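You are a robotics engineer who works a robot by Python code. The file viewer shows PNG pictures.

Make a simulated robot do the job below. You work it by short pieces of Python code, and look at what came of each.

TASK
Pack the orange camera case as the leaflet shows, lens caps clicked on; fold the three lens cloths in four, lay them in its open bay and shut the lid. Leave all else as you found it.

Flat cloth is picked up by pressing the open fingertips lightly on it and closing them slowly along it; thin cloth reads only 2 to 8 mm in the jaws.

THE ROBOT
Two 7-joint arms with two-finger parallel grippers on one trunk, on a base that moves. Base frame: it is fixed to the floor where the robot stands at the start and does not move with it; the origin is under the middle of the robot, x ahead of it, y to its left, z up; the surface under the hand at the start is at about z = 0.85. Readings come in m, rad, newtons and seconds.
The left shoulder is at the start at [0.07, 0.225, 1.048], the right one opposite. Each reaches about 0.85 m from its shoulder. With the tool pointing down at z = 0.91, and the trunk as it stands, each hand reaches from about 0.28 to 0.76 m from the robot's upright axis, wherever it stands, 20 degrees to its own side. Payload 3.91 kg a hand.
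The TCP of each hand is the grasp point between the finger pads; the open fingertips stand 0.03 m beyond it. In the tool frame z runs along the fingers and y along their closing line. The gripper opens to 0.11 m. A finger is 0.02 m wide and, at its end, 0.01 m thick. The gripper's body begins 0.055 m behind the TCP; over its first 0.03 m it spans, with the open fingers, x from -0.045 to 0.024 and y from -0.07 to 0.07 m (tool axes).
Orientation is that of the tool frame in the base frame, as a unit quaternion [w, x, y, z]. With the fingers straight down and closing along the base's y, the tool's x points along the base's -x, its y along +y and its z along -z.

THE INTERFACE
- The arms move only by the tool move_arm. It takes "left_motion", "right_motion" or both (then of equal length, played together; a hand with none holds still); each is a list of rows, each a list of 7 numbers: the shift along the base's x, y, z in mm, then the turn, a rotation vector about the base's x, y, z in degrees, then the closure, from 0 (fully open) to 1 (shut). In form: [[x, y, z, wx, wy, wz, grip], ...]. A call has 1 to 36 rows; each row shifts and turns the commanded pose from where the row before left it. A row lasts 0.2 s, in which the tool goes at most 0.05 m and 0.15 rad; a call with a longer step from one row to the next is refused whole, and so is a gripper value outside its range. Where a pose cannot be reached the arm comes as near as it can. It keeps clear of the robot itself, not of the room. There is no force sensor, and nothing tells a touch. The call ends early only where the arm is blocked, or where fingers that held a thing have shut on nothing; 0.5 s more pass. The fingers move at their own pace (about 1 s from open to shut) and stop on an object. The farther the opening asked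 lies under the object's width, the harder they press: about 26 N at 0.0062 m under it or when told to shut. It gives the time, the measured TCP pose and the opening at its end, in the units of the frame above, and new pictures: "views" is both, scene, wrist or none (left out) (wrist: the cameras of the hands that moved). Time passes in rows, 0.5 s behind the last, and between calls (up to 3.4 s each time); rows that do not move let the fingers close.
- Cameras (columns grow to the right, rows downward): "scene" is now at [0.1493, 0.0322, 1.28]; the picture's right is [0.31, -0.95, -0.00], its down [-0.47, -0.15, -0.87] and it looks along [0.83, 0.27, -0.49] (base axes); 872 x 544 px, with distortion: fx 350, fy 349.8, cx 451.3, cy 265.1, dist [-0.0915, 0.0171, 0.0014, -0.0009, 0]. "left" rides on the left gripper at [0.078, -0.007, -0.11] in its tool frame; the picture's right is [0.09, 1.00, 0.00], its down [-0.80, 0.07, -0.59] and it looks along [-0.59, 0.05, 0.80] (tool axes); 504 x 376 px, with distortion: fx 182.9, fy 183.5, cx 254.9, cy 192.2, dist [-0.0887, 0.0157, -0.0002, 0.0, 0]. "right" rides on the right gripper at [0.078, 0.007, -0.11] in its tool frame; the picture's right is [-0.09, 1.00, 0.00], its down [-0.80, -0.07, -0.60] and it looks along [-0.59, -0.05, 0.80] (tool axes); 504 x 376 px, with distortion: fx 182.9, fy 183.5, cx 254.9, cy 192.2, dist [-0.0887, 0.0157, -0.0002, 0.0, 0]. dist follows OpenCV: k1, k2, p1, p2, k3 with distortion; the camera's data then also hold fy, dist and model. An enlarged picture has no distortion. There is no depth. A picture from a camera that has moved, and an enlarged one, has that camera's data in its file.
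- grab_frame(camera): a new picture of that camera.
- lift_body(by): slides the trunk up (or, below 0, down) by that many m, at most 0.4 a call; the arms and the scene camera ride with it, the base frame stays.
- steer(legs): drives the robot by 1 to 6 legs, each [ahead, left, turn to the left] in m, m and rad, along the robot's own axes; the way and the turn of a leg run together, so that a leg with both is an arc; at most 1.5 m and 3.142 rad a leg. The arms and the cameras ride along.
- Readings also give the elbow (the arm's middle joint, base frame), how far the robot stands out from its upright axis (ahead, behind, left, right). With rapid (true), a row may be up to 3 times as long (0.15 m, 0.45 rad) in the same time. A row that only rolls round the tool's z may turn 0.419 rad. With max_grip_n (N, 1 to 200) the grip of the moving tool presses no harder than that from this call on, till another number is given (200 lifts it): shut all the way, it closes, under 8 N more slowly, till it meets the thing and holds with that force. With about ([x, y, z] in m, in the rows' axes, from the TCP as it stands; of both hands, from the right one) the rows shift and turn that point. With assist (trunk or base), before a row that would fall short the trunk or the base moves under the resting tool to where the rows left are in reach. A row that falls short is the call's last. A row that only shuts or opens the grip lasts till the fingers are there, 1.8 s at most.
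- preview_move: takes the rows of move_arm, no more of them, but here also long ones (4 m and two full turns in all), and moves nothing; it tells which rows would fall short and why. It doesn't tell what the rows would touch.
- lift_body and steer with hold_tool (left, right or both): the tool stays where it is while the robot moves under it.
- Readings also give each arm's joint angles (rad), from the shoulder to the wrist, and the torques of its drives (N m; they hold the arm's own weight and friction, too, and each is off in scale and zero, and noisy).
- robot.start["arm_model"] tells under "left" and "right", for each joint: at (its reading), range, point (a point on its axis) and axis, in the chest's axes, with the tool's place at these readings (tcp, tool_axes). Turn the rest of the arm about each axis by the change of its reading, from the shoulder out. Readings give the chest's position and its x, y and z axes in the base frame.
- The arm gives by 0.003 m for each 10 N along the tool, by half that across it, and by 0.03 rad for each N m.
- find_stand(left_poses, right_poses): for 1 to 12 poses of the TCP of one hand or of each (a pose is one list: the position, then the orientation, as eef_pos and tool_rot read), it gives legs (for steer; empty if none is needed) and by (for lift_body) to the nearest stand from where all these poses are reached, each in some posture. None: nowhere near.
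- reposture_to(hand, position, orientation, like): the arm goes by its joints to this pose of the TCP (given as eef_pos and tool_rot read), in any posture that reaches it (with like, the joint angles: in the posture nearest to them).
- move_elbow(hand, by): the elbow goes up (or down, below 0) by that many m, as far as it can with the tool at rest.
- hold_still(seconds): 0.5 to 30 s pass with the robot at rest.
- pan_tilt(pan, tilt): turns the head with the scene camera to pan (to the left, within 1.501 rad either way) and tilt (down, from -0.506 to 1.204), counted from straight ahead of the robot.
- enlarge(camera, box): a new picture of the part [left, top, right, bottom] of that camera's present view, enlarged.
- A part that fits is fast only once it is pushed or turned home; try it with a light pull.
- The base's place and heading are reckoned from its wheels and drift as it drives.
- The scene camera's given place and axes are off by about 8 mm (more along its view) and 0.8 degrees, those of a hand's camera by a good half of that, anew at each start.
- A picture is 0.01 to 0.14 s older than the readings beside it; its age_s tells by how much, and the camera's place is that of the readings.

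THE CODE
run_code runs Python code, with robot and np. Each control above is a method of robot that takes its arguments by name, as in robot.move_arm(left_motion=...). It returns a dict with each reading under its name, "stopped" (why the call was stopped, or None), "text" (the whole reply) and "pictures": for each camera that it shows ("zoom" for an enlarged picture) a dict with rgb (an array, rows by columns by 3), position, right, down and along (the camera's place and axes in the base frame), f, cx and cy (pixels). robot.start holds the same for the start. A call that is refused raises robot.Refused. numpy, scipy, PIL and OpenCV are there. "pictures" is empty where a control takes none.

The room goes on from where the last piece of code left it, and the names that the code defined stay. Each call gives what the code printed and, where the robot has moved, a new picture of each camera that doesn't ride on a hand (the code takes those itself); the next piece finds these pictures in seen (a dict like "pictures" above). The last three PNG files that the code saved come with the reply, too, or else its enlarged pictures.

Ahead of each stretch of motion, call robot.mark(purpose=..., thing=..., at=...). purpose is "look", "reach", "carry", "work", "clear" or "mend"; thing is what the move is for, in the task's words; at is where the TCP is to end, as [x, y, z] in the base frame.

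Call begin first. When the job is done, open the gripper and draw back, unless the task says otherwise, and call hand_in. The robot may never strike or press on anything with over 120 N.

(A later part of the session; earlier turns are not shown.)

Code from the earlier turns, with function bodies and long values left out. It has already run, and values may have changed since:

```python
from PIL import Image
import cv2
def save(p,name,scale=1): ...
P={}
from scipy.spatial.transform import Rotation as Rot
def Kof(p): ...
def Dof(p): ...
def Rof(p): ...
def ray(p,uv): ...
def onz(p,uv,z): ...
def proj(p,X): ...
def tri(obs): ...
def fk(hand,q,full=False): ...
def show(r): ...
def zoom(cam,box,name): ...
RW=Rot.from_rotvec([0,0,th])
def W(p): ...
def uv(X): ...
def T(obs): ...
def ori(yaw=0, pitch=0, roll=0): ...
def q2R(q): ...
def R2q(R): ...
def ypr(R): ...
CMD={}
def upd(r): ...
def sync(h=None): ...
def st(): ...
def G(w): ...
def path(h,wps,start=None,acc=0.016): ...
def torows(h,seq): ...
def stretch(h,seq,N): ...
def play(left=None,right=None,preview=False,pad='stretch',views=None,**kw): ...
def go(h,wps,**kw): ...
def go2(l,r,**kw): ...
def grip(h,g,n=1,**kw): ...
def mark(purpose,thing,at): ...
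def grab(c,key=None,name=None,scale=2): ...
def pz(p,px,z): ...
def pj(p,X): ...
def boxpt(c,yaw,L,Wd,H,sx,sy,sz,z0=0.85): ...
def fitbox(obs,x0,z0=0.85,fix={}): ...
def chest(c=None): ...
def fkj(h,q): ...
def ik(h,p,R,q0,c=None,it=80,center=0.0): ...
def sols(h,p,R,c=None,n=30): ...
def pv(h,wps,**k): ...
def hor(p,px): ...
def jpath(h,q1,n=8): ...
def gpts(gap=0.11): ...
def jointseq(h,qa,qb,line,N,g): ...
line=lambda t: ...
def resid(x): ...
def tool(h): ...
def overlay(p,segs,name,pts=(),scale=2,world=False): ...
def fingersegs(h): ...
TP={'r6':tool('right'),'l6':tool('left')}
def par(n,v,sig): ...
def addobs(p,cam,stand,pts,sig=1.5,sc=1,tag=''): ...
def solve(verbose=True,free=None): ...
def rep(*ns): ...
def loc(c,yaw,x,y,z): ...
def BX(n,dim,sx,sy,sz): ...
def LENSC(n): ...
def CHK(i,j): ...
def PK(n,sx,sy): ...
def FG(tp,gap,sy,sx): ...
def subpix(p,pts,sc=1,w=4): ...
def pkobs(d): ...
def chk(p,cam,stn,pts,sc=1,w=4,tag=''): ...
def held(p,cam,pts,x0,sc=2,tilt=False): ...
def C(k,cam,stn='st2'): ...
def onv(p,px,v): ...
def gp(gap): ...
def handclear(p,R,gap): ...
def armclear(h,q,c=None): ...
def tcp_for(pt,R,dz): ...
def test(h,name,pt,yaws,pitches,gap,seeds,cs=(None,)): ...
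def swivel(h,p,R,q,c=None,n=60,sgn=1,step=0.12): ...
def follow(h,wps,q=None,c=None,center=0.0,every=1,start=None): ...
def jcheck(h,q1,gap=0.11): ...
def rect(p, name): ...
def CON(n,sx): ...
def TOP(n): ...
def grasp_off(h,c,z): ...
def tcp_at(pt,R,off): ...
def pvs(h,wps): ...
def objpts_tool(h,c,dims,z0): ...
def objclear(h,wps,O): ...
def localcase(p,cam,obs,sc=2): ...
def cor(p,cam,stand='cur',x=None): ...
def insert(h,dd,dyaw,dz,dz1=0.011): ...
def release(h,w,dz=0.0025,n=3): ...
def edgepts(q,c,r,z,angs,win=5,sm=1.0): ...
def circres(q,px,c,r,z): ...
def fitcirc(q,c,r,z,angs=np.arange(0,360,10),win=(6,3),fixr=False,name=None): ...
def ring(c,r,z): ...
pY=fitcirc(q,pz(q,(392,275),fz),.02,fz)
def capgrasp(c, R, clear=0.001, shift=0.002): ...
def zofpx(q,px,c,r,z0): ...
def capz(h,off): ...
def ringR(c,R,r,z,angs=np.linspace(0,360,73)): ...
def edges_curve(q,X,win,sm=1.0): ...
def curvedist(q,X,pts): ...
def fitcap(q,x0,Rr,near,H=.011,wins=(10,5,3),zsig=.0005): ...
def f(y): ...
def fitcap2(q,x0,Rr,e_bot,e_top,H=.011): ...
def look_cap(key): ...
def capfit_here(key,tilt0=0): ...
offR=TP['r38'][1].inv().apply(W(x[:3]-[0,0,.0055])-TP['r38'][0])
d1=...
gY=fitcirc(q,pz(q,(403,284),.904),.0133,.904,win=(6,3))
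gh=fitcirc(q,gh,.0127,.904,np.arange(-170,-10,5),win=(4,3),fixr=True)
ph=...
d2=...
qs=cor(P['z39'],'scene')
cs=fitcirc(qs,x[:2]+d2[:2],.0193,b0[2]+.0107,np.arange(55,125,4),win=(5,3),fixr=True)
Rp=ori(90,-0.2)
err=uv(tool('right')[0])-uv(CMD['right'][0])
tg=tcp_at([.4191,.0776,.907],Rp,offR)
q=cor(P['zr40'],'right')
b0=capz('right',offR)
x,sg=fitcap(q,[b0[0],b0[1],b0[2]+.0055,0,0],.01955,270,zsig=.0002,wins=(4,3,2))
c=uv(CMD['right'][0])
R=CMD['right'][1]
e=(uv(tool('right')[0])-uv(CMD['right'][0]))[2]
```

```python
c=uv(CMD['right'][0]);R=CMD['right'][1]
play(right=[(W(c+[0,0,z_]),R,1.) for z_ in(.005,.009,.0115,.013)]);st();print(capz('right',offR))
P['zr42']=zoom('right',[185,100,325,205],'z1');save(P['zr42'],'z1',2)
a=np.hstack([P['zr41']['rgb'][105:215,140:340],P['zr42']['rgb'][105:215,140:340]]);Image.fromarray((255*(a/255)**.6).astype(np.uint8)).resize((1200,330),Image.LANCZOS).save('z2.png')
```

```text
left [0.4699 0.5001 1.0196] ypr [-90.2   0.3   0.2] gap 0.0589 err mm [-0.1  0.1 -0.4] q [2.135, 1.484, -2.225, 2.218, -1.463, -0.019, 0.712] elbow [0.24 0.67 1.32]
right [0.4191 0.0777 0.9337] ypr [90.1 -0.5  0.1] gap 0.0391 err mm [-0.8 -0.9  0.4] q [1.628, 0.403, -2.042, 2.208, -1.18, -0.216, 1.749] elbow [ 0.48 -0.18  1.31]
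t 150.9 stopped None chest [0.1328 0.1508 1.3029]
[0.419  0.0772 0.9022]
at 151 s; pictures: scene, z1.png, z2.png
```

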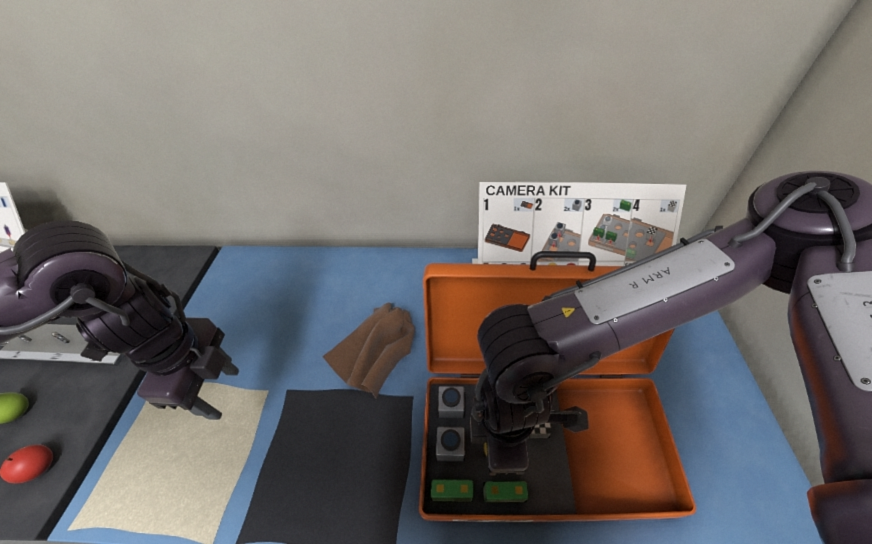

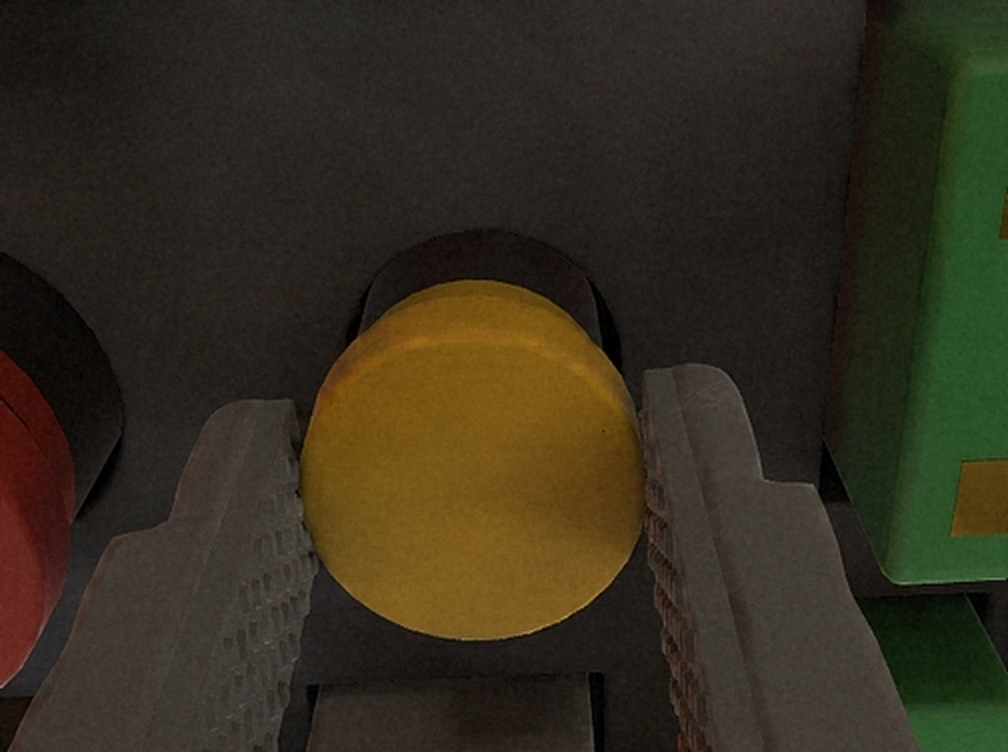

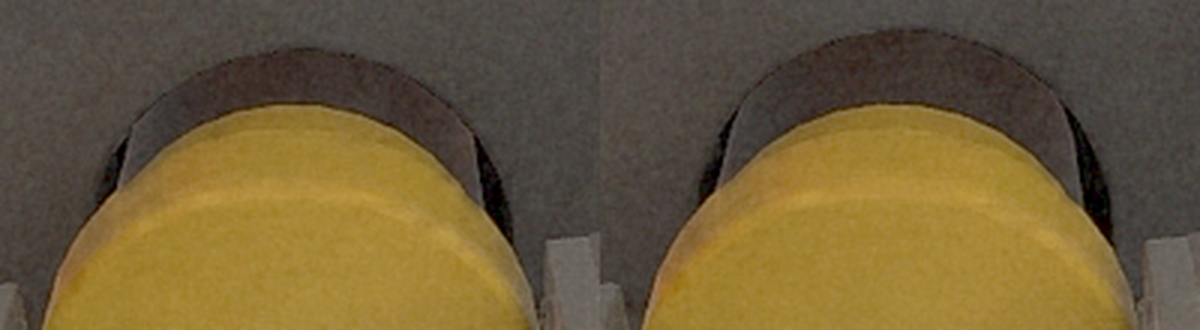

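```python
c=uv(CMD['right'][0]);R=CMD['right'][1];mark('clear','yellow lens cap',[0.45,0.08,1.0])
seq=[(W(c+[0,-.0003,-.003]),R,1.),(W(c+[0,-.0005,-.0052]),R,1.)]+[(W(c+[0,-.0005,-.0052]),R,G(.049))]*4
seq+=path('right',[dict(d=[0,0,0.04],b=.02,v=.03),dict(p=[0.46,0.0,1.0],g=G(.05))],start=list(seq[-1]))
play(right=seq);st()
P['s43']=grab('scene');q=cor(P['s43'],'scene')
for n,px in dict(bFR=(413,396),bFL=(286,390),eFR=(267,391),eFL=(154,382),eNL=(69,529),brA=(323,356),brB=(377,398),bayBL=(562,392),bayBR=(648,394),bayFR=(684,512)).items(): print(n,pz(q,px,.852 if n[:3]!='bay' else .88))
qO={'left':[1.6,0.6,-2.0,2.0,-1.1,0,1.3],'right':[1.6,0.6,-2.0,2.0,-1.1,0,1.3]}
for cN in ([0.03,0.5,1.38],[0.05,0.48,1.38]):
  print(cN)
  for h,p,R in [('left',[.395,.445,.88],ori(-90)),('left',[.395,.445,1.02],ori(-90)),('right',[.395,.275,1.02],ori(90)),('left',[.395,.71,1.02],ori(-90)),('right',[.395,.545,.88],ori(90)),('right',[.395,.545,1.02],ori(90)),('right',[.45,.63,.88],ori(180)),('right',[.45,.63,.88],ori(0)),('right',[.43,-.1,.9],ori(0)),('right',[.49,-.13,.9],ori(90)),('right',[.43,-.13,1.05],ori(90))]:
    q,e,m,el=ik(h,p,R,qO[h],cN,center=1,it=100);print('  ',h,p,ypr(R).round(),q.round(2),'e%.3f m%.2f'%(e,m),el.round(2))
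```

```text
left [0.47   0.5001 1.0194] ypr [-90.2   0.3   0.2] gap 0.0589 err mm [-0.   0.1 -0.6] q [2.135, 1.484, -2.225, 2.217, -1.461, -0.019, 0.71] elbow [0.24 0.67 1.32]
right [ 0.4592 -0.0011  1.0011] ypr [90.2  0.1  0.1] gap 0.049 err mm [-0.8 -1.1  1.1] q [1.836, 0.778, -2.009, 2.318, -1.258, -0.028, 1.494] elbow [ 0.42 -0.27  1.36]
t 154.0 stopped None chest [0.1326 0.1506 1.3031]
bFR [0.5248 0.2223 0.852 ]
bFL [0.5337 0.4709 0.852 ]
eFR [0.5308 0.5085 0.852 ]
eFL [0.5419 0.7553 0.852 ]
eNL [0.2933 0.7663 0.852 ]
brA [0.6073 0.4136 0.852 ]
brB [0.5207 0.2904 0.852 ]
bayBL [ 0.5181 -0.0546  0.88  ]
bayBR [ 0.5088 -0.218   0.88  ]
bayFR [ 0.3182 -0.2113  0.88  ]
[0.03, 0.5, 1.38]
   left [0.395, 0.445, 0.88] [-90.  -0.   0.] [ 1.16  0.01 -1.89  1.33 -1.16 -0.32  1.32] e0.000 m0.31 [0.37 0.71 1.26]
   left [0.395, 0.445, 1.02] [-90.  -0.   0.] [ 1.69 -0.01 -2.02  1.7  -1.11  0.07  1.7 ] e0.000 m0.36 [0.39 0.7  1.41]
   right [0.395, 0.275, 1.02] [90. -0.  0.] [ 1.66  0.98 -2.04  2.11 -1.21 -0.15  1.09] e0.000 m0.26 [0.28 0.04 1.39]
   left [0.395, 0.71, 1.02] [-90.  -0.   0.] [ 1.66  0.93 -2.04  2.11 -1.2  -0.15  1.14] e0.000 m0.27 [0.29 0.95 1.39]
   right [0.395, 0.545, 0.88] [90. -0.  0.] [ 1.17  0.04 -1.9   1.36 -1.15 -0.32  1.32] e0.000 m0.31 [0.37 0.28 1.26]
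   right [0.395, 0.545, 1.02] [90. -0.  0.] [ 1.7   0.01 -2.03  1.73 -1.11  0.06  1.7 ] e0.000 m0.36 [0.4  0.29 1.41]
   right [0.45, 0.63, 0.88] [180.  -0.   0.] [ 0.51 -0.27 -0.74  0.89 -0.92 -1.37 -1.47] e0.000 m0.13 [0.25 0.37 1.14]
   right [0.45, 0.63, 0.88] [ 0. -0.  0.] [ 0.43 -0.28 -0.71  0.96 -0.71 -1.44  1.45] e0.000 m0.13 [0.23 0.37 1.13]
   right [0.43, -0.1, 0.9] [ 0. -0.  0.] [ 0.97  1.19 -1.53  0.93 -1.03  0.13  1.34] e0.000 m0.44 [0.2  0.   1.31]
   right [0.49, -0.13, 0.9] [90. -0.  0.] [ 1.18  0.81 -2.21  0.37 -0.83  0.67 -0.07] e0.000 m0.34 [0.29 0.07 1.29]
   right [0.43, -0.13, 1.05] [90. -0.  0.] [ 1.58  1.37 -1.84  1.07 -1.34  0.12 -0.29] e0.000 m0.12 [ 0.17 -0.02  1.38]
[0.05, 0.48, 1.38]
   left [0.395, 0.445, 0.88] [-90.  -0.   0.] [ 1.17  0.08 -1.92  1.46 -1.15 -0.35  1.37] e0.000 m0.32 [0.39 0.71 1.26]
   left [0.395, 0.445, 1.02] [-90.  -0.   0.] [ 1.71  0.04 -2.03  1.82 -1.1   0.03  1.75] e0.000 m0.37 [0.42 0.7  1.41]
   right [0.395, 0.275, 1.02] [90. -0.  0.] [ 1.66  0.93 -2.05  2.18 -1.2  -0.18  1.19] e0.000 m0.26 [0.31 0.02 1.39]
   left [0.395, 0.71, 1.02] [-90.  -0.   0.] [ 1.63  1.04 -2.02  2.18 -1.22 -0.19  1.09] e0.000 m0.24 [0.28 0.95 1.38]
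   right [0.395, 0.545, 0.88] [90. -0.  0.] [ 1.15 -0.02 -1.9   1.35 -1.17 -0.35  1.37] e0.000 m0.30 [0.39 0.28 1.25]
   right [0.395, 0.545, 1.02] [90. -0.  0.] [ 1.69 -0.05 -2.01  1.73 -1.11  0.06  1.77] e0.000 m0.35 [0.41 0.29 1.41]
   right [0.45, 0.63, 0.88] [180.  -0.   0.] [ 0.46 -0.3  -0.77  0.92 -0.82 -1.4  -1.52] e0.000 m0.10 [0.26 0.36 1.13]
   right [0.45, 0.63, 0.88] [ 0. -0.  0.] [ 0.4  -0.3  -0.76  0.98 -0.63 -1.45  1.43] e0.000 m0.10 [0.24 0.36 1.13]
   right [0.43, -0.1, 0.9] [ 0. -0.  0.] [ 0.88  1.28 -1.44  1.12 -1.01  0.06  1.41] e0.000 m0.46 [ 0.2  -0.03  1.32]
   right [0.49, -0.13, 0.9] [90. -0.  0.] [ 1.11  0.99 -1.73  0.62 -1.03  0.28 -0.28] e0.000 m0.43 [0.28 0.01 1.3 ]
   right [0.43, -0.13, 1.05] [90. -0.  0.] [ 1.43  1.48 -1.64  1.25 -1.37  0.05 -0.22] e0.000 m0.10 [ 0.16 -0.04  1.37]
at 154 s; pictures: scene
```

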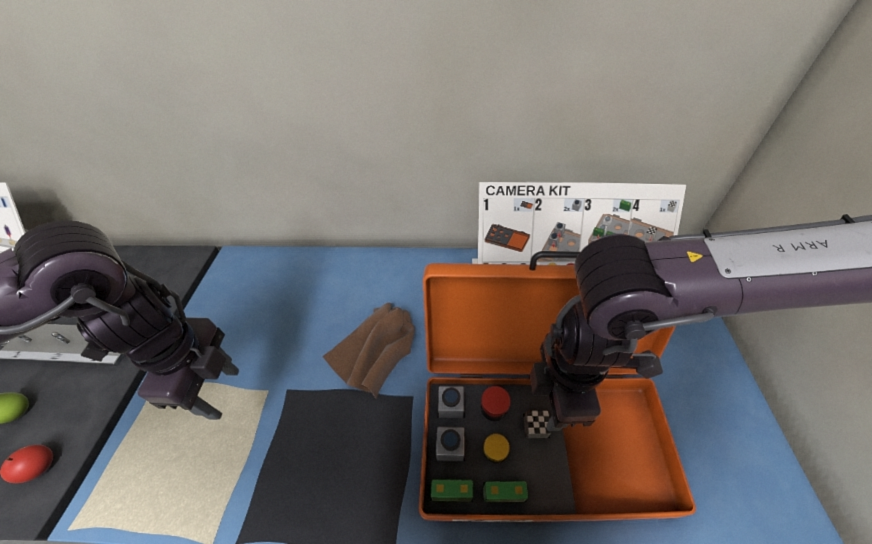

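```python
mark('reach','black lens cloth',[0.395,0.27,0.95])
r=robot.lift_body(by=0.075);upd(r)
r=robot.steer(legs=[[-0.09,0.33,0]]);upd(r);sync();st()
r=robot.pan_tilt(pan=-0.05,tilt=1.02);upd(r);P['s44']=r['pictures']['scene']
grab('right','r44','right')
```

```text
left [0.3803 0.827  1.0942] ypr [-90.2   0.3   0.1] gap 0.0589 err mm [0. 0. 0.] q [2.129, 1.484, -2.222, 2.217, -1.461, -0.021, 0.712] elbow [0.15 1.   1.39]
right [0.3689 0.3262 1.076 ] ypr [90.1 -0.   0. ] gap 0.049 err mm [0. 0. 0.] q [1.848, 0.77, -2.026, 2.32, -1.244, -0.028, 1.499] elbow [0.33 0.05 1.43]
t 158.3 stopped None chest [0.0429 0.4782 1.3787]
at 159 s; pictures: scene, right.png
```

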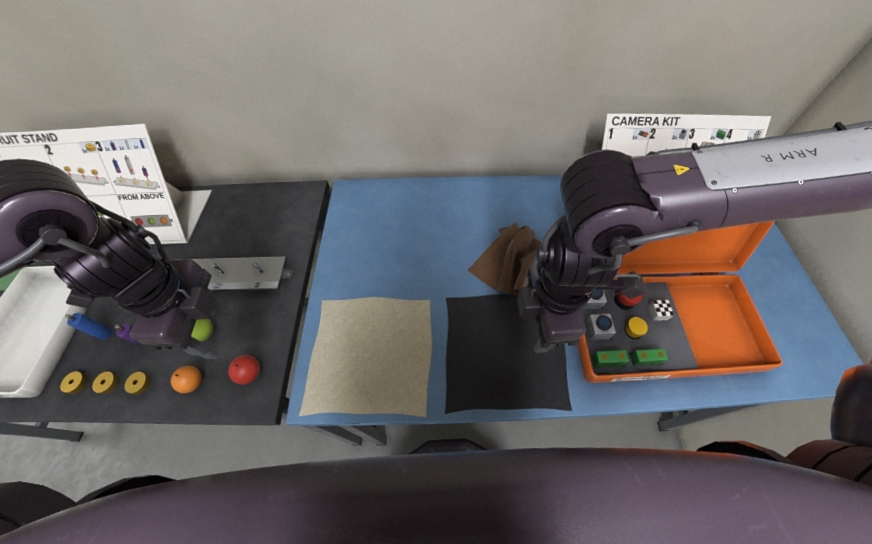

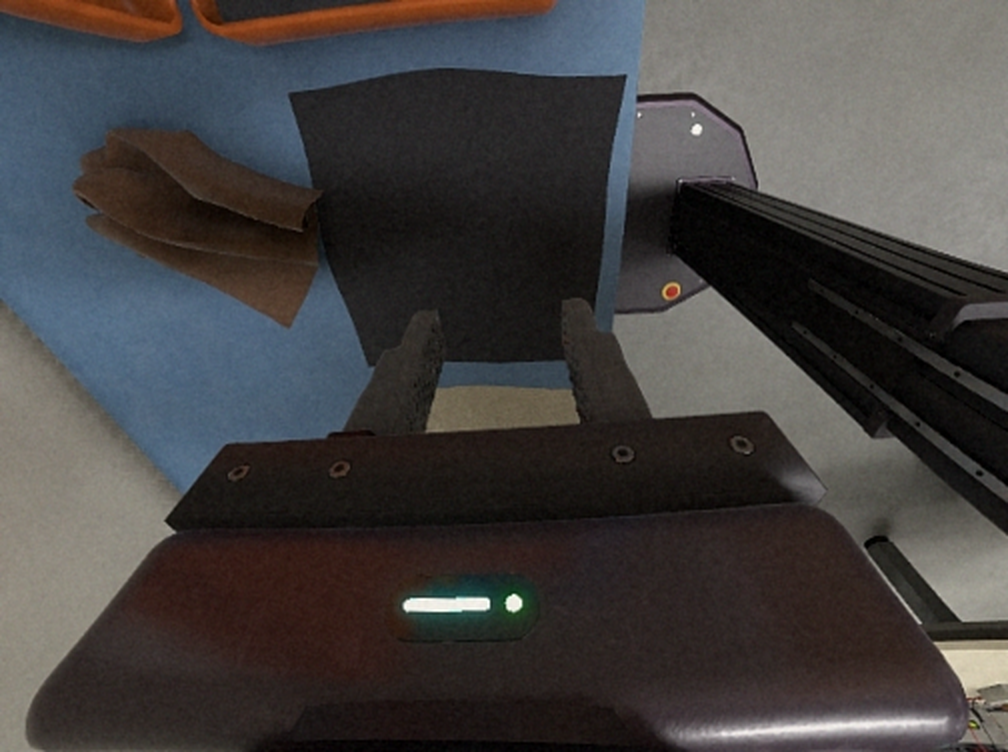

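```python
par('st4',np.zeros(3),[1e-5]*3);CUR='st4'
def ortho(p,cam,ur,vr,z=0.852,ppm=2000,gam=1.0,grid=0.05,marks=()):
    q=cor(p,cam);H=int((ur[1]-ur[0])*ppm);Wd=int((vr[1]-vr[0])*ppm)
    a,b=np.meshgrid(vr[1]-(np.arange(Wd)+.5)/ppm,ur[1]-(np.arange(H)+.5)/ppm);X=np.stack([b,a,z+0*a],-1).reshape(-1,3)
    Xc=(W(X)-q['position'])@Rof(q);m=pj(q,X).reshape(H,Wd,2).astype(np.float32);bad=((Xc[:,2]<=0)|(np.hypot(Xc[:,0],Xc[:,1])>2.2*Xc[:,2])).reshape(H,Wd);m[bad]=-10
    im=cv2.remap(np.ascontiguousarray(p['rgb']),m[...,0],m[...,1],cv2.INTER_CUBIC);im=(255*(im/255.)**gam).astype(np.uint8)
    if grid:
        ov=im.copy()
        for u_ in np.arange(np.ceil(ur[0]/grid)*grid,ur[1],grid):
            yy=int((ur[1]-u_)*ppm);cv2.line(ov,(0,yy),(Wd,yy),(255,255,255),1);cv2.putText(im,'%.2f'%u_,(2,yy-3),0,.42,(255,255,0),1);cv2.putText(ov,'%.2f'%u_,(2,yy-3),0,.42,(255,255,0),1)
        for v_ in np.arange(np.ceil(vr[0]/grid)*grid,vr[1],grid):
            xx=int((vr[1]-v_)*ppm);cv2.line(ov,(xx,0),(xx,H),(255,255,255),1);cv2.putText(im,'%.2f'%v_,(xx+2,12),0,.42,(255,255,0),1);cv2.putText(ov,'%.2f'%v_,(xx+2,12),0,.42,(255,255,0),1)
        im=cv2.addWeighted(im,.75,ov,.25,0)
    for X in marks: cv2.drawMarker(im,(int((vr[1]-X[1])*ppm),int((ur[1]-X[0])*ppm)),(255,0,255),cv2.MARKER_CROSS,12,1)
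    return im
def sv(im,name): Image.fromarray(im).save(name+'.png')
P['z44']=zoom('scene',[280,210,600,430],'z1');P['z44c']=zoom('scene',[575,265,800,395],'z2')
sv(np.hstack([ortho(P['z44'],'scene',(.24,.78),(.2,.8),ppm=1400,gam=.7),ortho(P['r44'],'right',(.24,.78),(.18,.56),ppm=1400,gam=.7)]),'z3')
```

```text
at 159 s; pictures: z1.png, z2.png, z3.png
```

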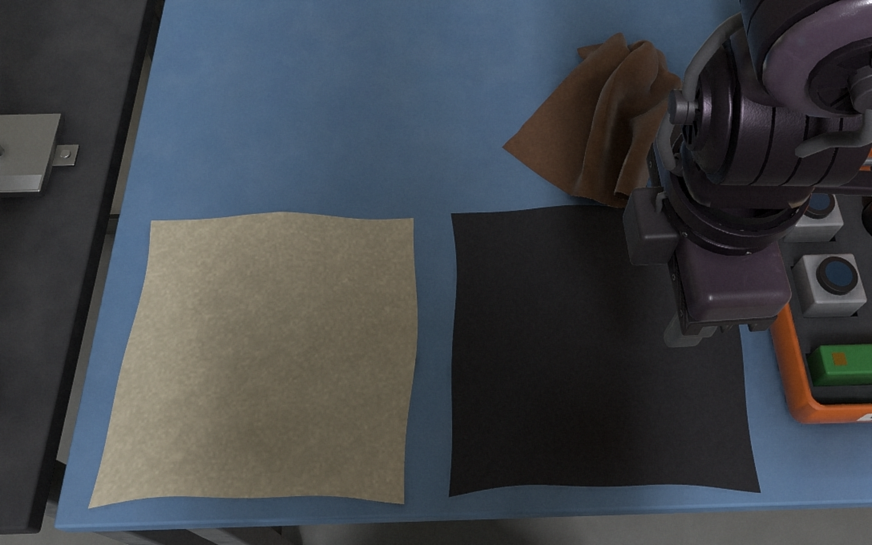

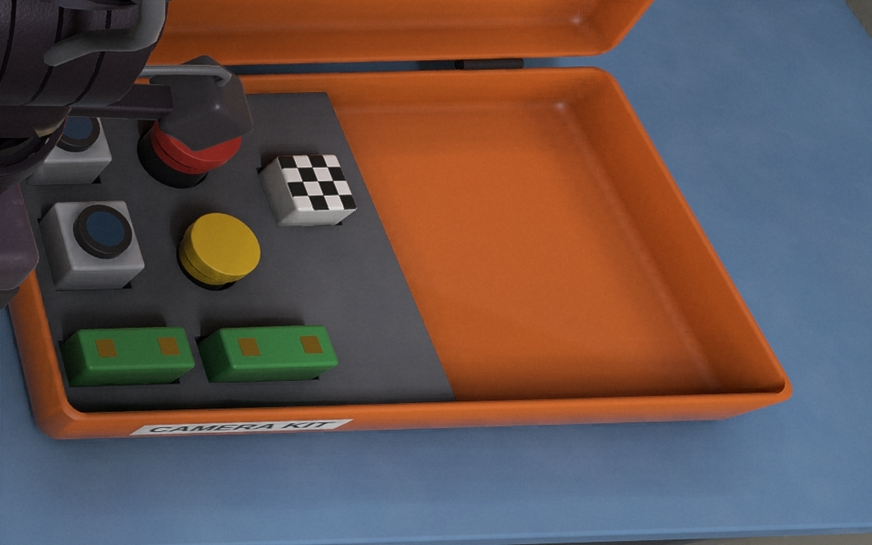

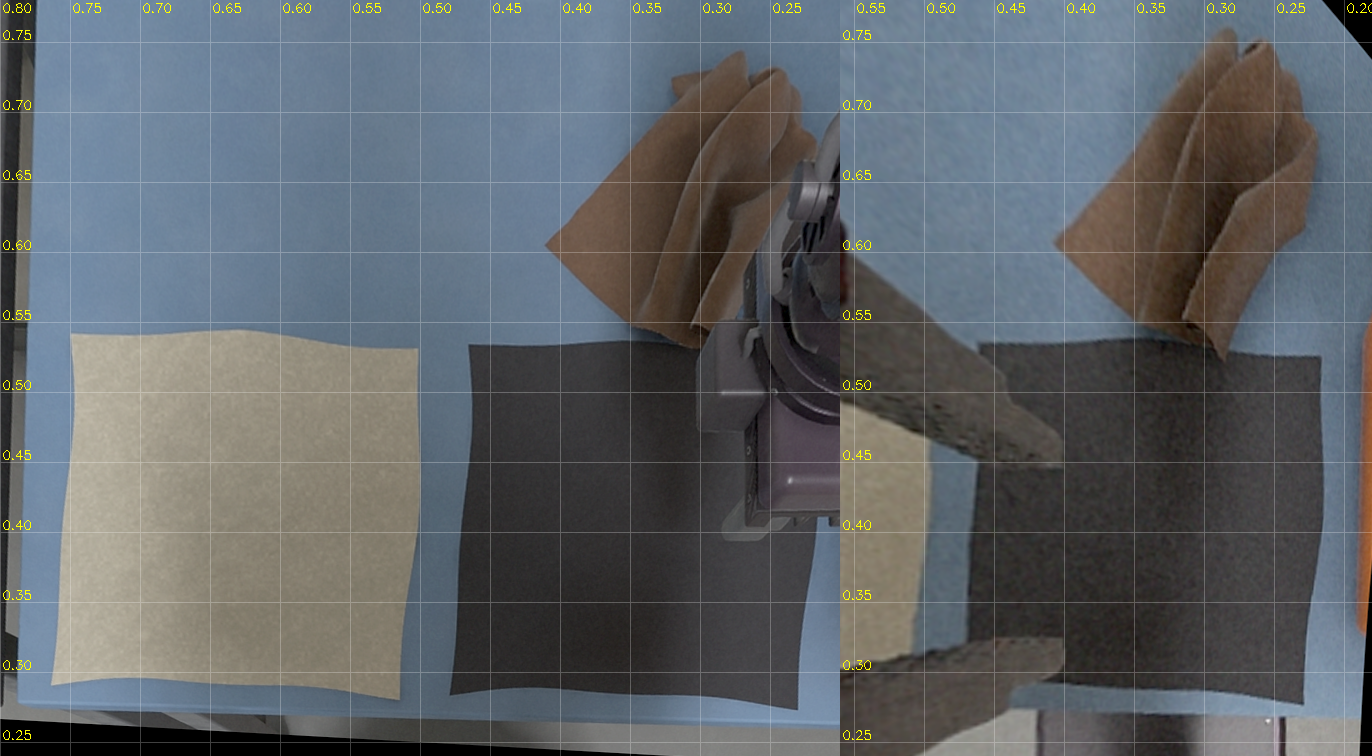

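```python
dS=localcase(P['z44c'],'scene',pkobs(dict(cube=[None,None,(337,225),(278,224)],camF=[None,None,(131,288),(56,290)],batR=[None,None,(320,379),None],batL=[None,None,(180,383),None],camB=[None,None,(101,183),None])),sc=1)
q=cor(P['z44c'],'scene');print('bay',[pz(q,px,z_).round(3) for px,z_ in(((328,92),.879),((455,401),.879),((598,70),.9),((787,388),.9))])
pr=np.array([0.404,0.265]);pl=np.array([0.411,0.43]);yaw=-2.4
mark('reach','black lens cloth',[*pr,0.88])
wr=[dict(p=[*pr,0.93],R=ori(90+yaw),g=G(.046),b=.03),dict(p=[*pr,0.892],v=.02)]
wl=[dict(p=[0.41,0.50,0.99],R=ori(-90+yaw),g=G(.046),b=.06),dict(p=[*pl,0.93],b=.02),dict(p=[*pl,0.892],v=.02)]
t=go2(wl,wr,preview=True)['text']
if 'every' in t:
    go2(wl,wr);st()
    cl,cr=uv(CMD['left'][0]),uv(CMD['right'][0])
    go2([dict(p=[*pl,0.8795],v=.005)],[dict(p=[*pr,0.8785],v=.005)]);st()
    grab('left',name='left');grab('right',name='right')
```

```text
case shift mm [ 0.2 -6.3 -0.5] rms 1.58
bay [array([ 0.531, -0.052,  0.879]), array([ 0.326, -0.046,  0.879]), array([ 0.527, -0.222,  0.9  ]), array([ 0.318, -0.222,  0.9  ])]
rows 14 | every row is in reach
left [0.4111 0.4282 0.8926] ypr [-92.6  -0.3  -0.1] gap 0.046 err mm [ 0.1 -1.8  0.6] q [1.388, -0.054, -2.136, 1.445, -1.004, -0.119, 1.471] elbow [0.4  0.67 1.31]
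right [0.4038 0.264  0.8919] ypr [87.6  0.4 -0.1] gap 0.046 err mm [-0.2 -1.  -0.1] q [1.414, 0.799, -2.189, 1.866, -0.88, -0.305, 1.037] elbow [0.33 0.05 1.33]
t 163.4 stopped None chest [0.0445 0.4738 1.3788]
left [0.4106 0.4285 0.8806] ypr [-92.6  -0.3  -0.1] gap 0.046 err mm [-0.4 -1.5  1.1] q [1.36, -0.065, -2.15, 1.408, -0.986, -0.124, 1.454] elbow [0.4  0.67 1.31]
right [0.4041 0.2641 0.8806] ypr [87.6  0.3 -0. ] gap 0.046 err mm [ 0.1 -0.9  2.1] q [1.386, 0.784, -2.19, 1.831, -0.855, -0.305, 1.019] elbow [0.33 0.05 1.33]
t 164.5 stopped None chest [0.0437 0.4742 1.379 ]
at 165 s; pictures: scene, left.png, right.png
```

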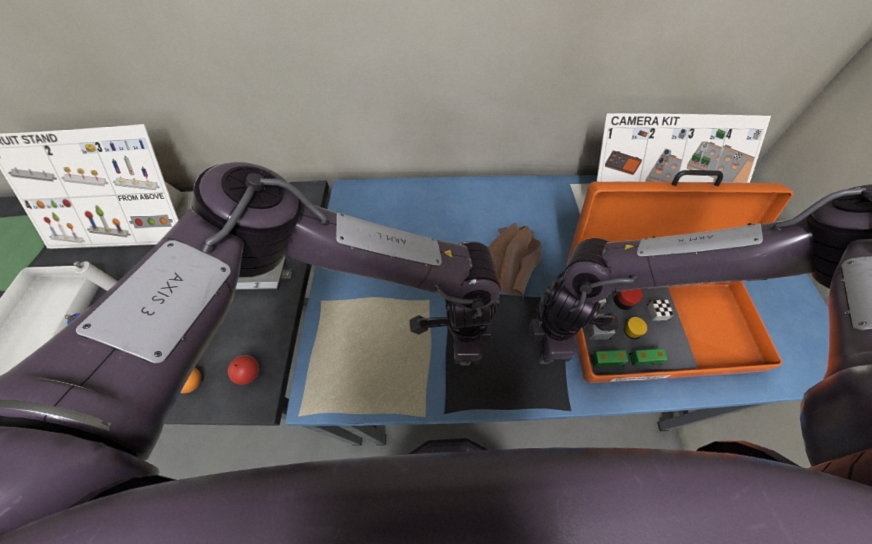

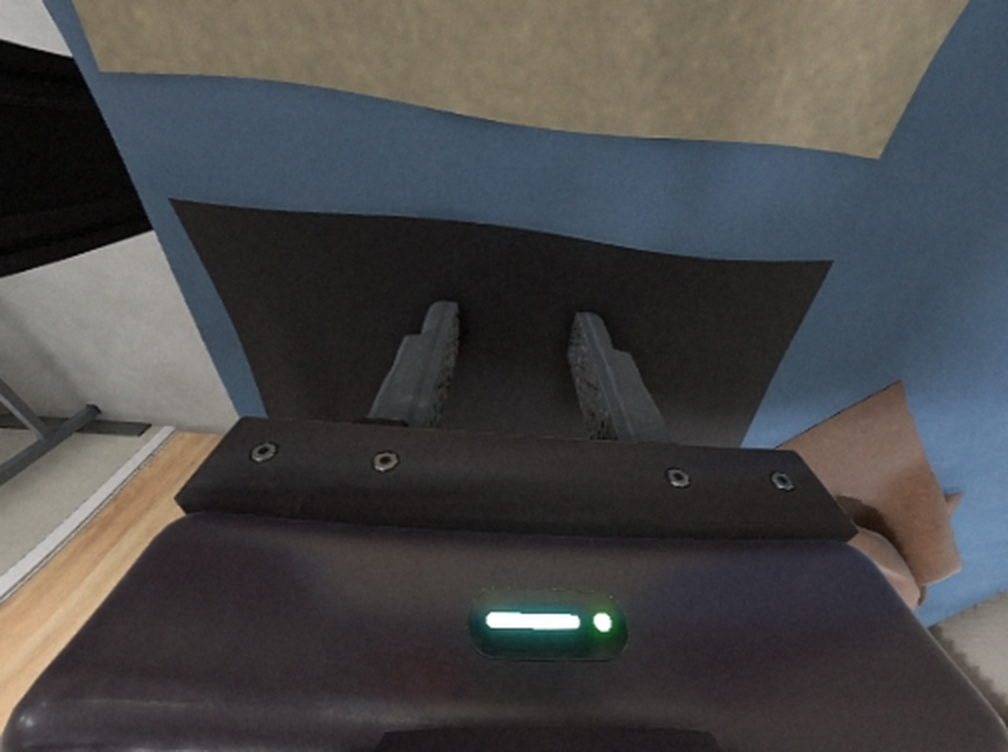

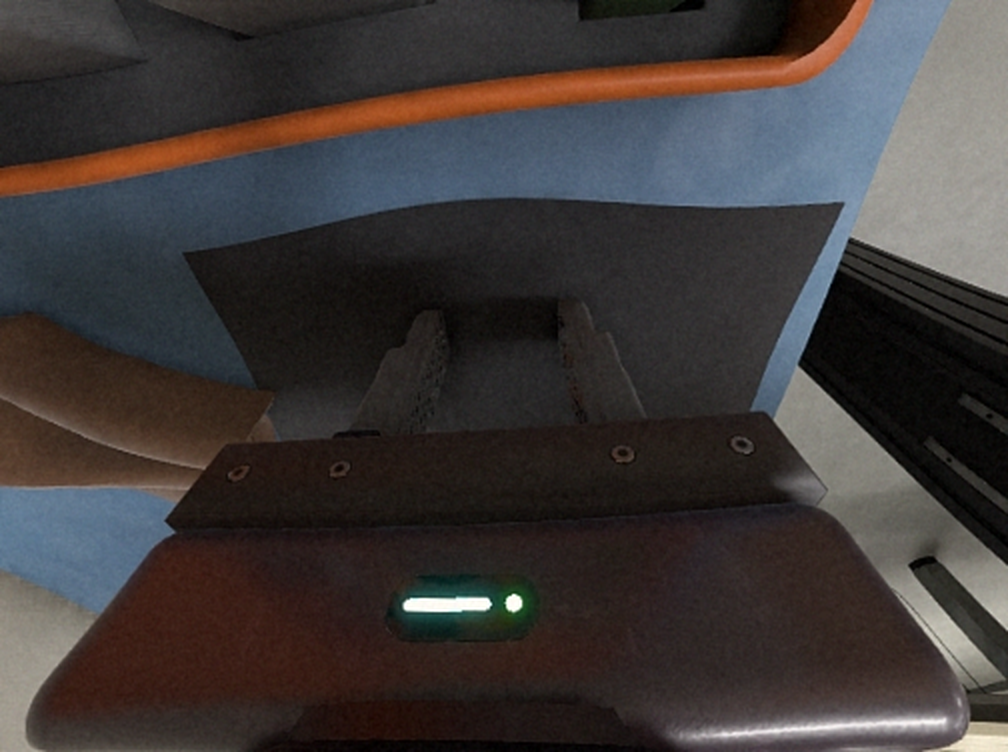

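```python
for h,pxs in(('left',((84,99),(416.5,130))),('right',((422,101),(91.5,126)))):
    q=cor(grab(h),h);X=[pz(q,p,.8515) for p in pxs];print(h,X,np.mean(X,0),uv(tool(h)[0]))
def close_slow(hands,w0,n=8,**kw):
    return play(**{h:[(CMD[h][0],CMD[h][1],G(w0*(1-k/n))) for k in range(1,n+1)]+[(CMD[h][0],CMD[h][1],1.)]*2 for h in hands},**kw)
mark('work','black lens cloth',[*pr,0.88])
CL=uv(CMD['left'][0]);seqL=[(W([CL[0],CL[1],0.8787]),CMD['left'][1],G(.046*(1-k/8))) for k in range(1,9)];seqR=[(CMD['right'][0],CMD['right'][1],G(.046*(1-k/8))) for k in range(1,9)]
play(left=seqL+[seqL[-1]]*2,right=seqR+[seqR[-1]]*2);st()
grab('left',name='left');grab('right',name='right')
```

```text
left [array([0.2857, 0.4765, 0.8515]), array([0.5314, 0.4643, 0.8515])] [0.4086 0.4704 0.8515] [0.4106 0.4285 0.8806]
right [array([0.277 , 0.2278, 0.8515]), array([0.5228, 0.2152, 0.8515])] [0.3999 0.2215 0.8515] [0.4041 0.2641 0.8806]
left [0.4113 0.4276 0.8806] ypr [-92.4   0.1  -0.1] gap 0.0019 err mm [ 0.3 -2.4  1.9] q [1.358, -0.061, -2.147, 1.407, -0.983, -0.124, 1.45] elbow [0.4  0.67 1.31]
right [0.4044 0.2645 0.8806] ypr [87.5  0.5 -0.1] gap 0.0019 err mm [ 0.4 -0.5  2.1] q [1.384, 0.784, -2.185, 1.829, -0.857, -0.304, 1.018] elbow [0.33 0.05 1.33]
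t 173.9 stopped None chest [0.0438 0.4742 1.3788]
at 174 s; pictures: scene, left.png, right.png
```

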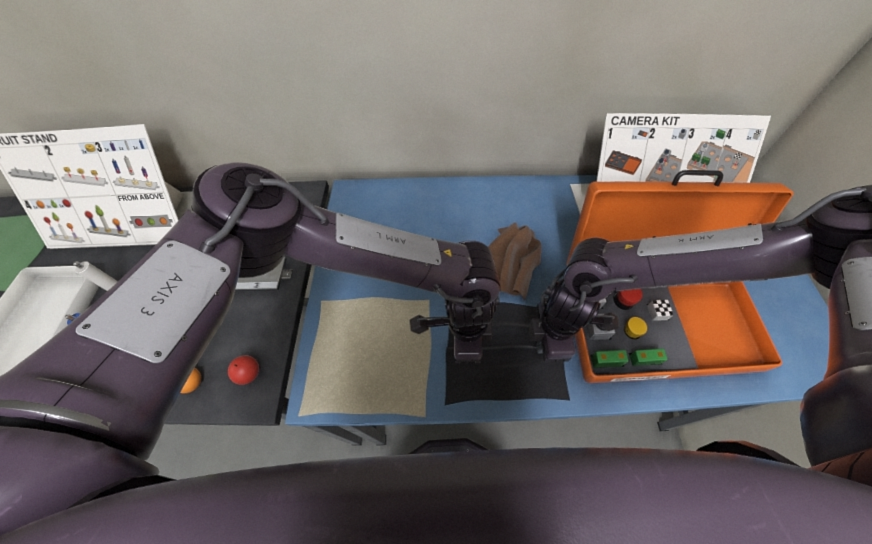

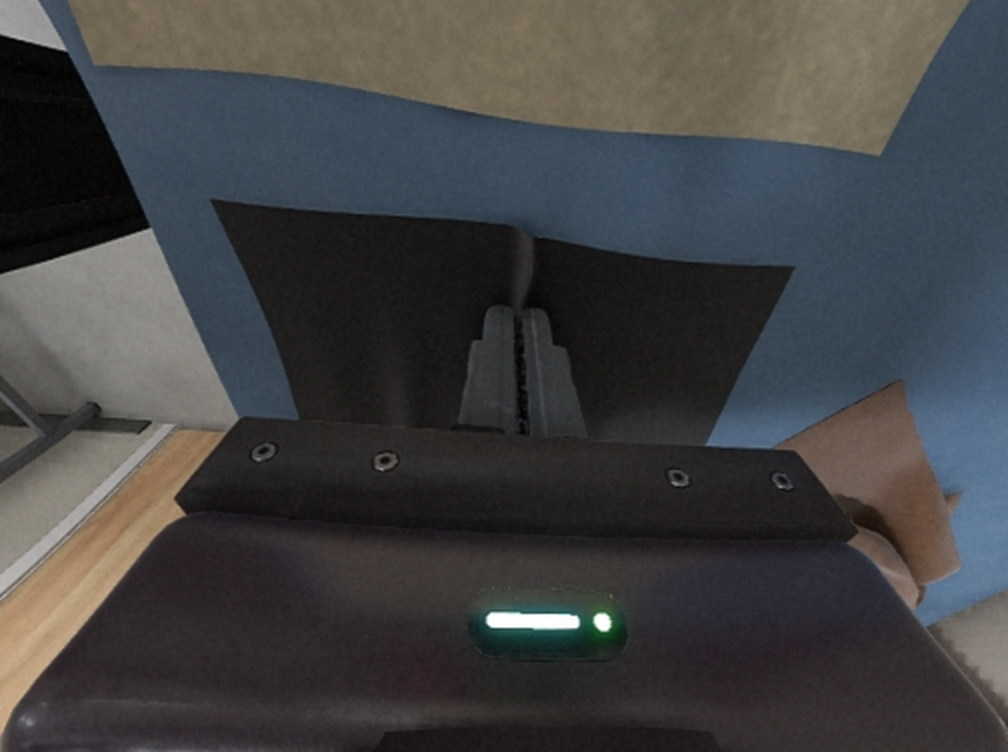

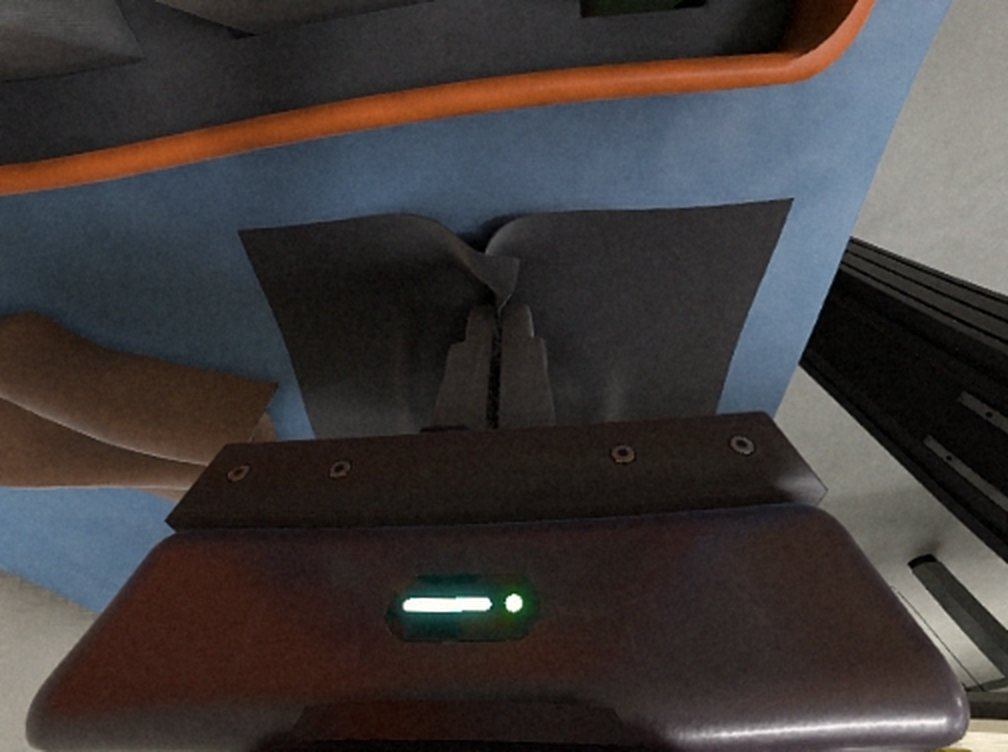

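```python
mark('work','black lens cloth',[0.47,0.275,1.0])
dl=pl-pr
def two(cs,half,**k):
    """waypoints for both hands: cs = list of (centre u, centre v, z of the tips, lean, extra); half = vector from centre to the left hand"""
    L=[];Rr=[]
    for cu,cv,cz,lean,ex in cs:
        for sgn,out in((1,L),(-1,Rr)):
            hv=np.array(ex.get('half',half));yw=np.degrees(np.arctan2(hv[1],hv[0]))-90
            R=RW*Rot.from_euler('z',yw,degrees=True)*Rot.from_euler('y',-lean,degrees=True)*RW.inv()*ori(-90*sgn)
            tip=np.array([cu+sgn*hv[0],cv+sgn*hv[1],cz]);d=dict(p=tcp_for(tip,R,0.03),R=R);d.update({a:b for a,b in ex.items() if a!='half'});out.append(d)
    return L,Rr
half=dl/2;cen=(pl+pr)/2
L,Rr=two([(cen[0],cen[1],0.955,0,dict(v=.025,b=.03)),(0.47,cen[1]+.01,0.972,0,dict(v=.02))],half)
t=go2(L,Rr,preview=True)['text']
if 'every' in t:
    go2(L,Rr);st()
    grab('left',name='left');grab('right',name='right');zoom('scene',[420,250,620,420],'z1')
```

```text
rows 9 | every row is in reach
left [0.4736 0.4383 1.0029] ypr [-92.4  -0.   -0.2] gap 0.0019 err mm [ 0.1 -1.7  0.9] q [1.606, 0.044, -1.986, 1.503, -1.159, 0.061, 1.421] elbow [0.41 0.7  1.38]
right [0.4663 0.2747 1.0025] ypr [87.6  0.2  0.1] gap 0.0019 err mm [-0.2 -0.3  0.5] q [1.635, 0.799, -2.037, 1.894, -1.155, -0.087, 1.11] elbow [0.33 0.05 1.38]
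t 176.2 stopped None chest [0.0452 0.4741 1.3795]
at 178 s; pictures: scene, left.png, right.png, z1.png
```

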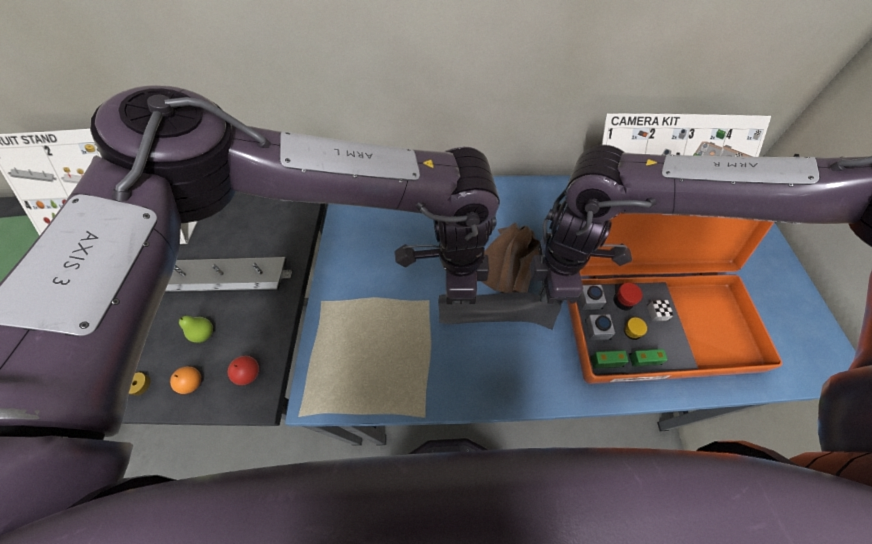

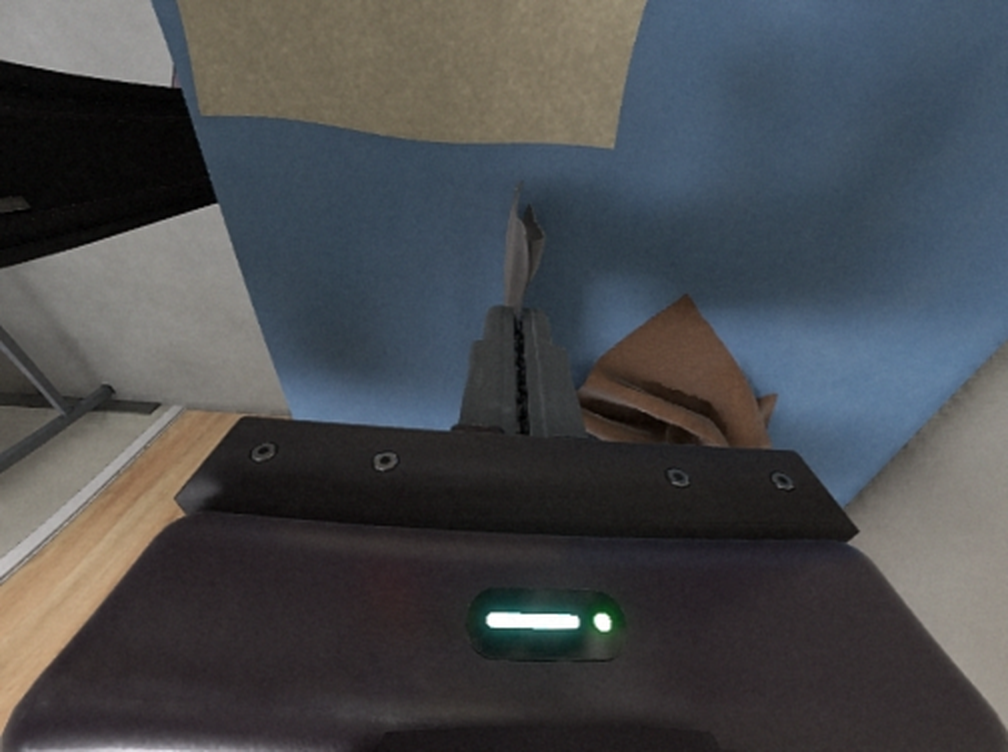

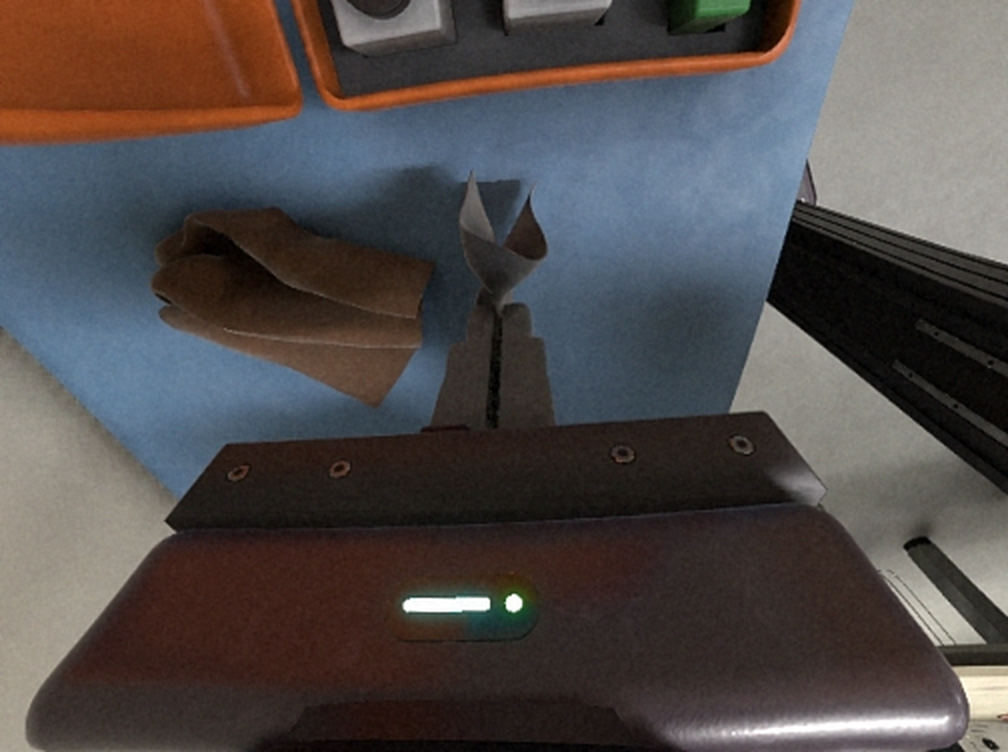

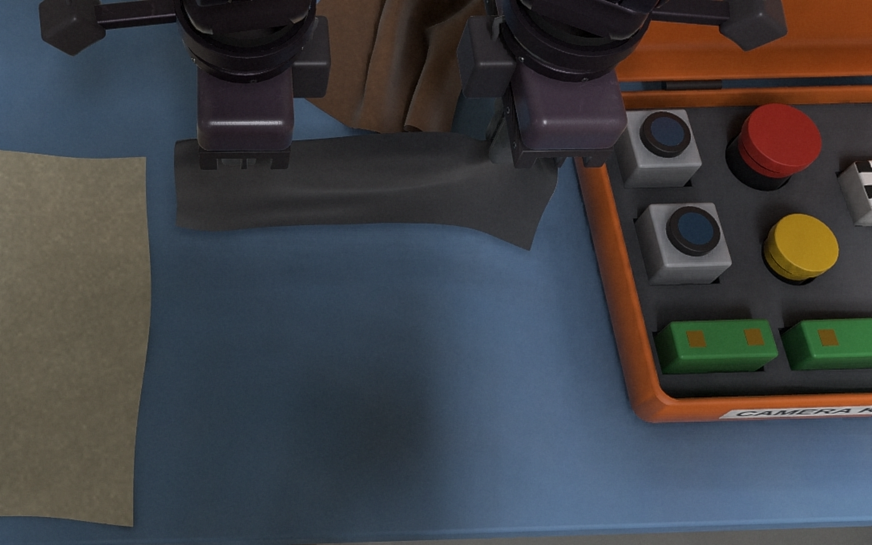

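```python
cv_=cen[1]+.02
lay=[(0.485,cv_,0.963,0,dict(v=.015,b=.008)),(0.468,cv_,0.94,8,dict(v=.018,b=.02)),(0.42,cv_,0.895,25,dict(v=.022,b=.02)),(0.365,cv_,0.867,38,dict(v=.022,b=.01)),(0.355,cv_,0.866,38,dict(v=.015))]
L,Rr=two(lay,half)
print(np.min([handclear(uv(p),R,.002) for p,R,g in path('right',Rr)],0))
t=go2(L,Rr,preview=True)['text']
if 'every' in t:
    go2(L,Rr);st()
    grab('left',name='left');grab('right',name='right');zoom('scene',[420,270,620,430],'z1')
```

```text
[0.0697 0.2717 0.076  0.6803]
rows 14 | every row is in reach
left [0.3402 0.4489 0.8897] ypr [-92.5  -0.1  38. ] gap 0.0019 err mm [ 0.2 -1.8  0.1] q [1.112, -0.155, -2.238, 1.688, -1.398, -1.143, 2.096] elbow [0.37 0.64 1.24]
right [0.3333 0.2844 0.8892] ypr [ 88.   -0.1 -37.9] gap 0.0019 err mm [ 0.2 -1.3 -0.4] q [0.995, 0.805, -2.569, 2.077, 1.037, -1.11, -0.265] elbow [0.28 0.04 1.25]
t 180.8 stopped None chest [0.0429 0.4737 1.379 ]
at 181 s; pictures: scene, left.png, right.png, z1.png
```

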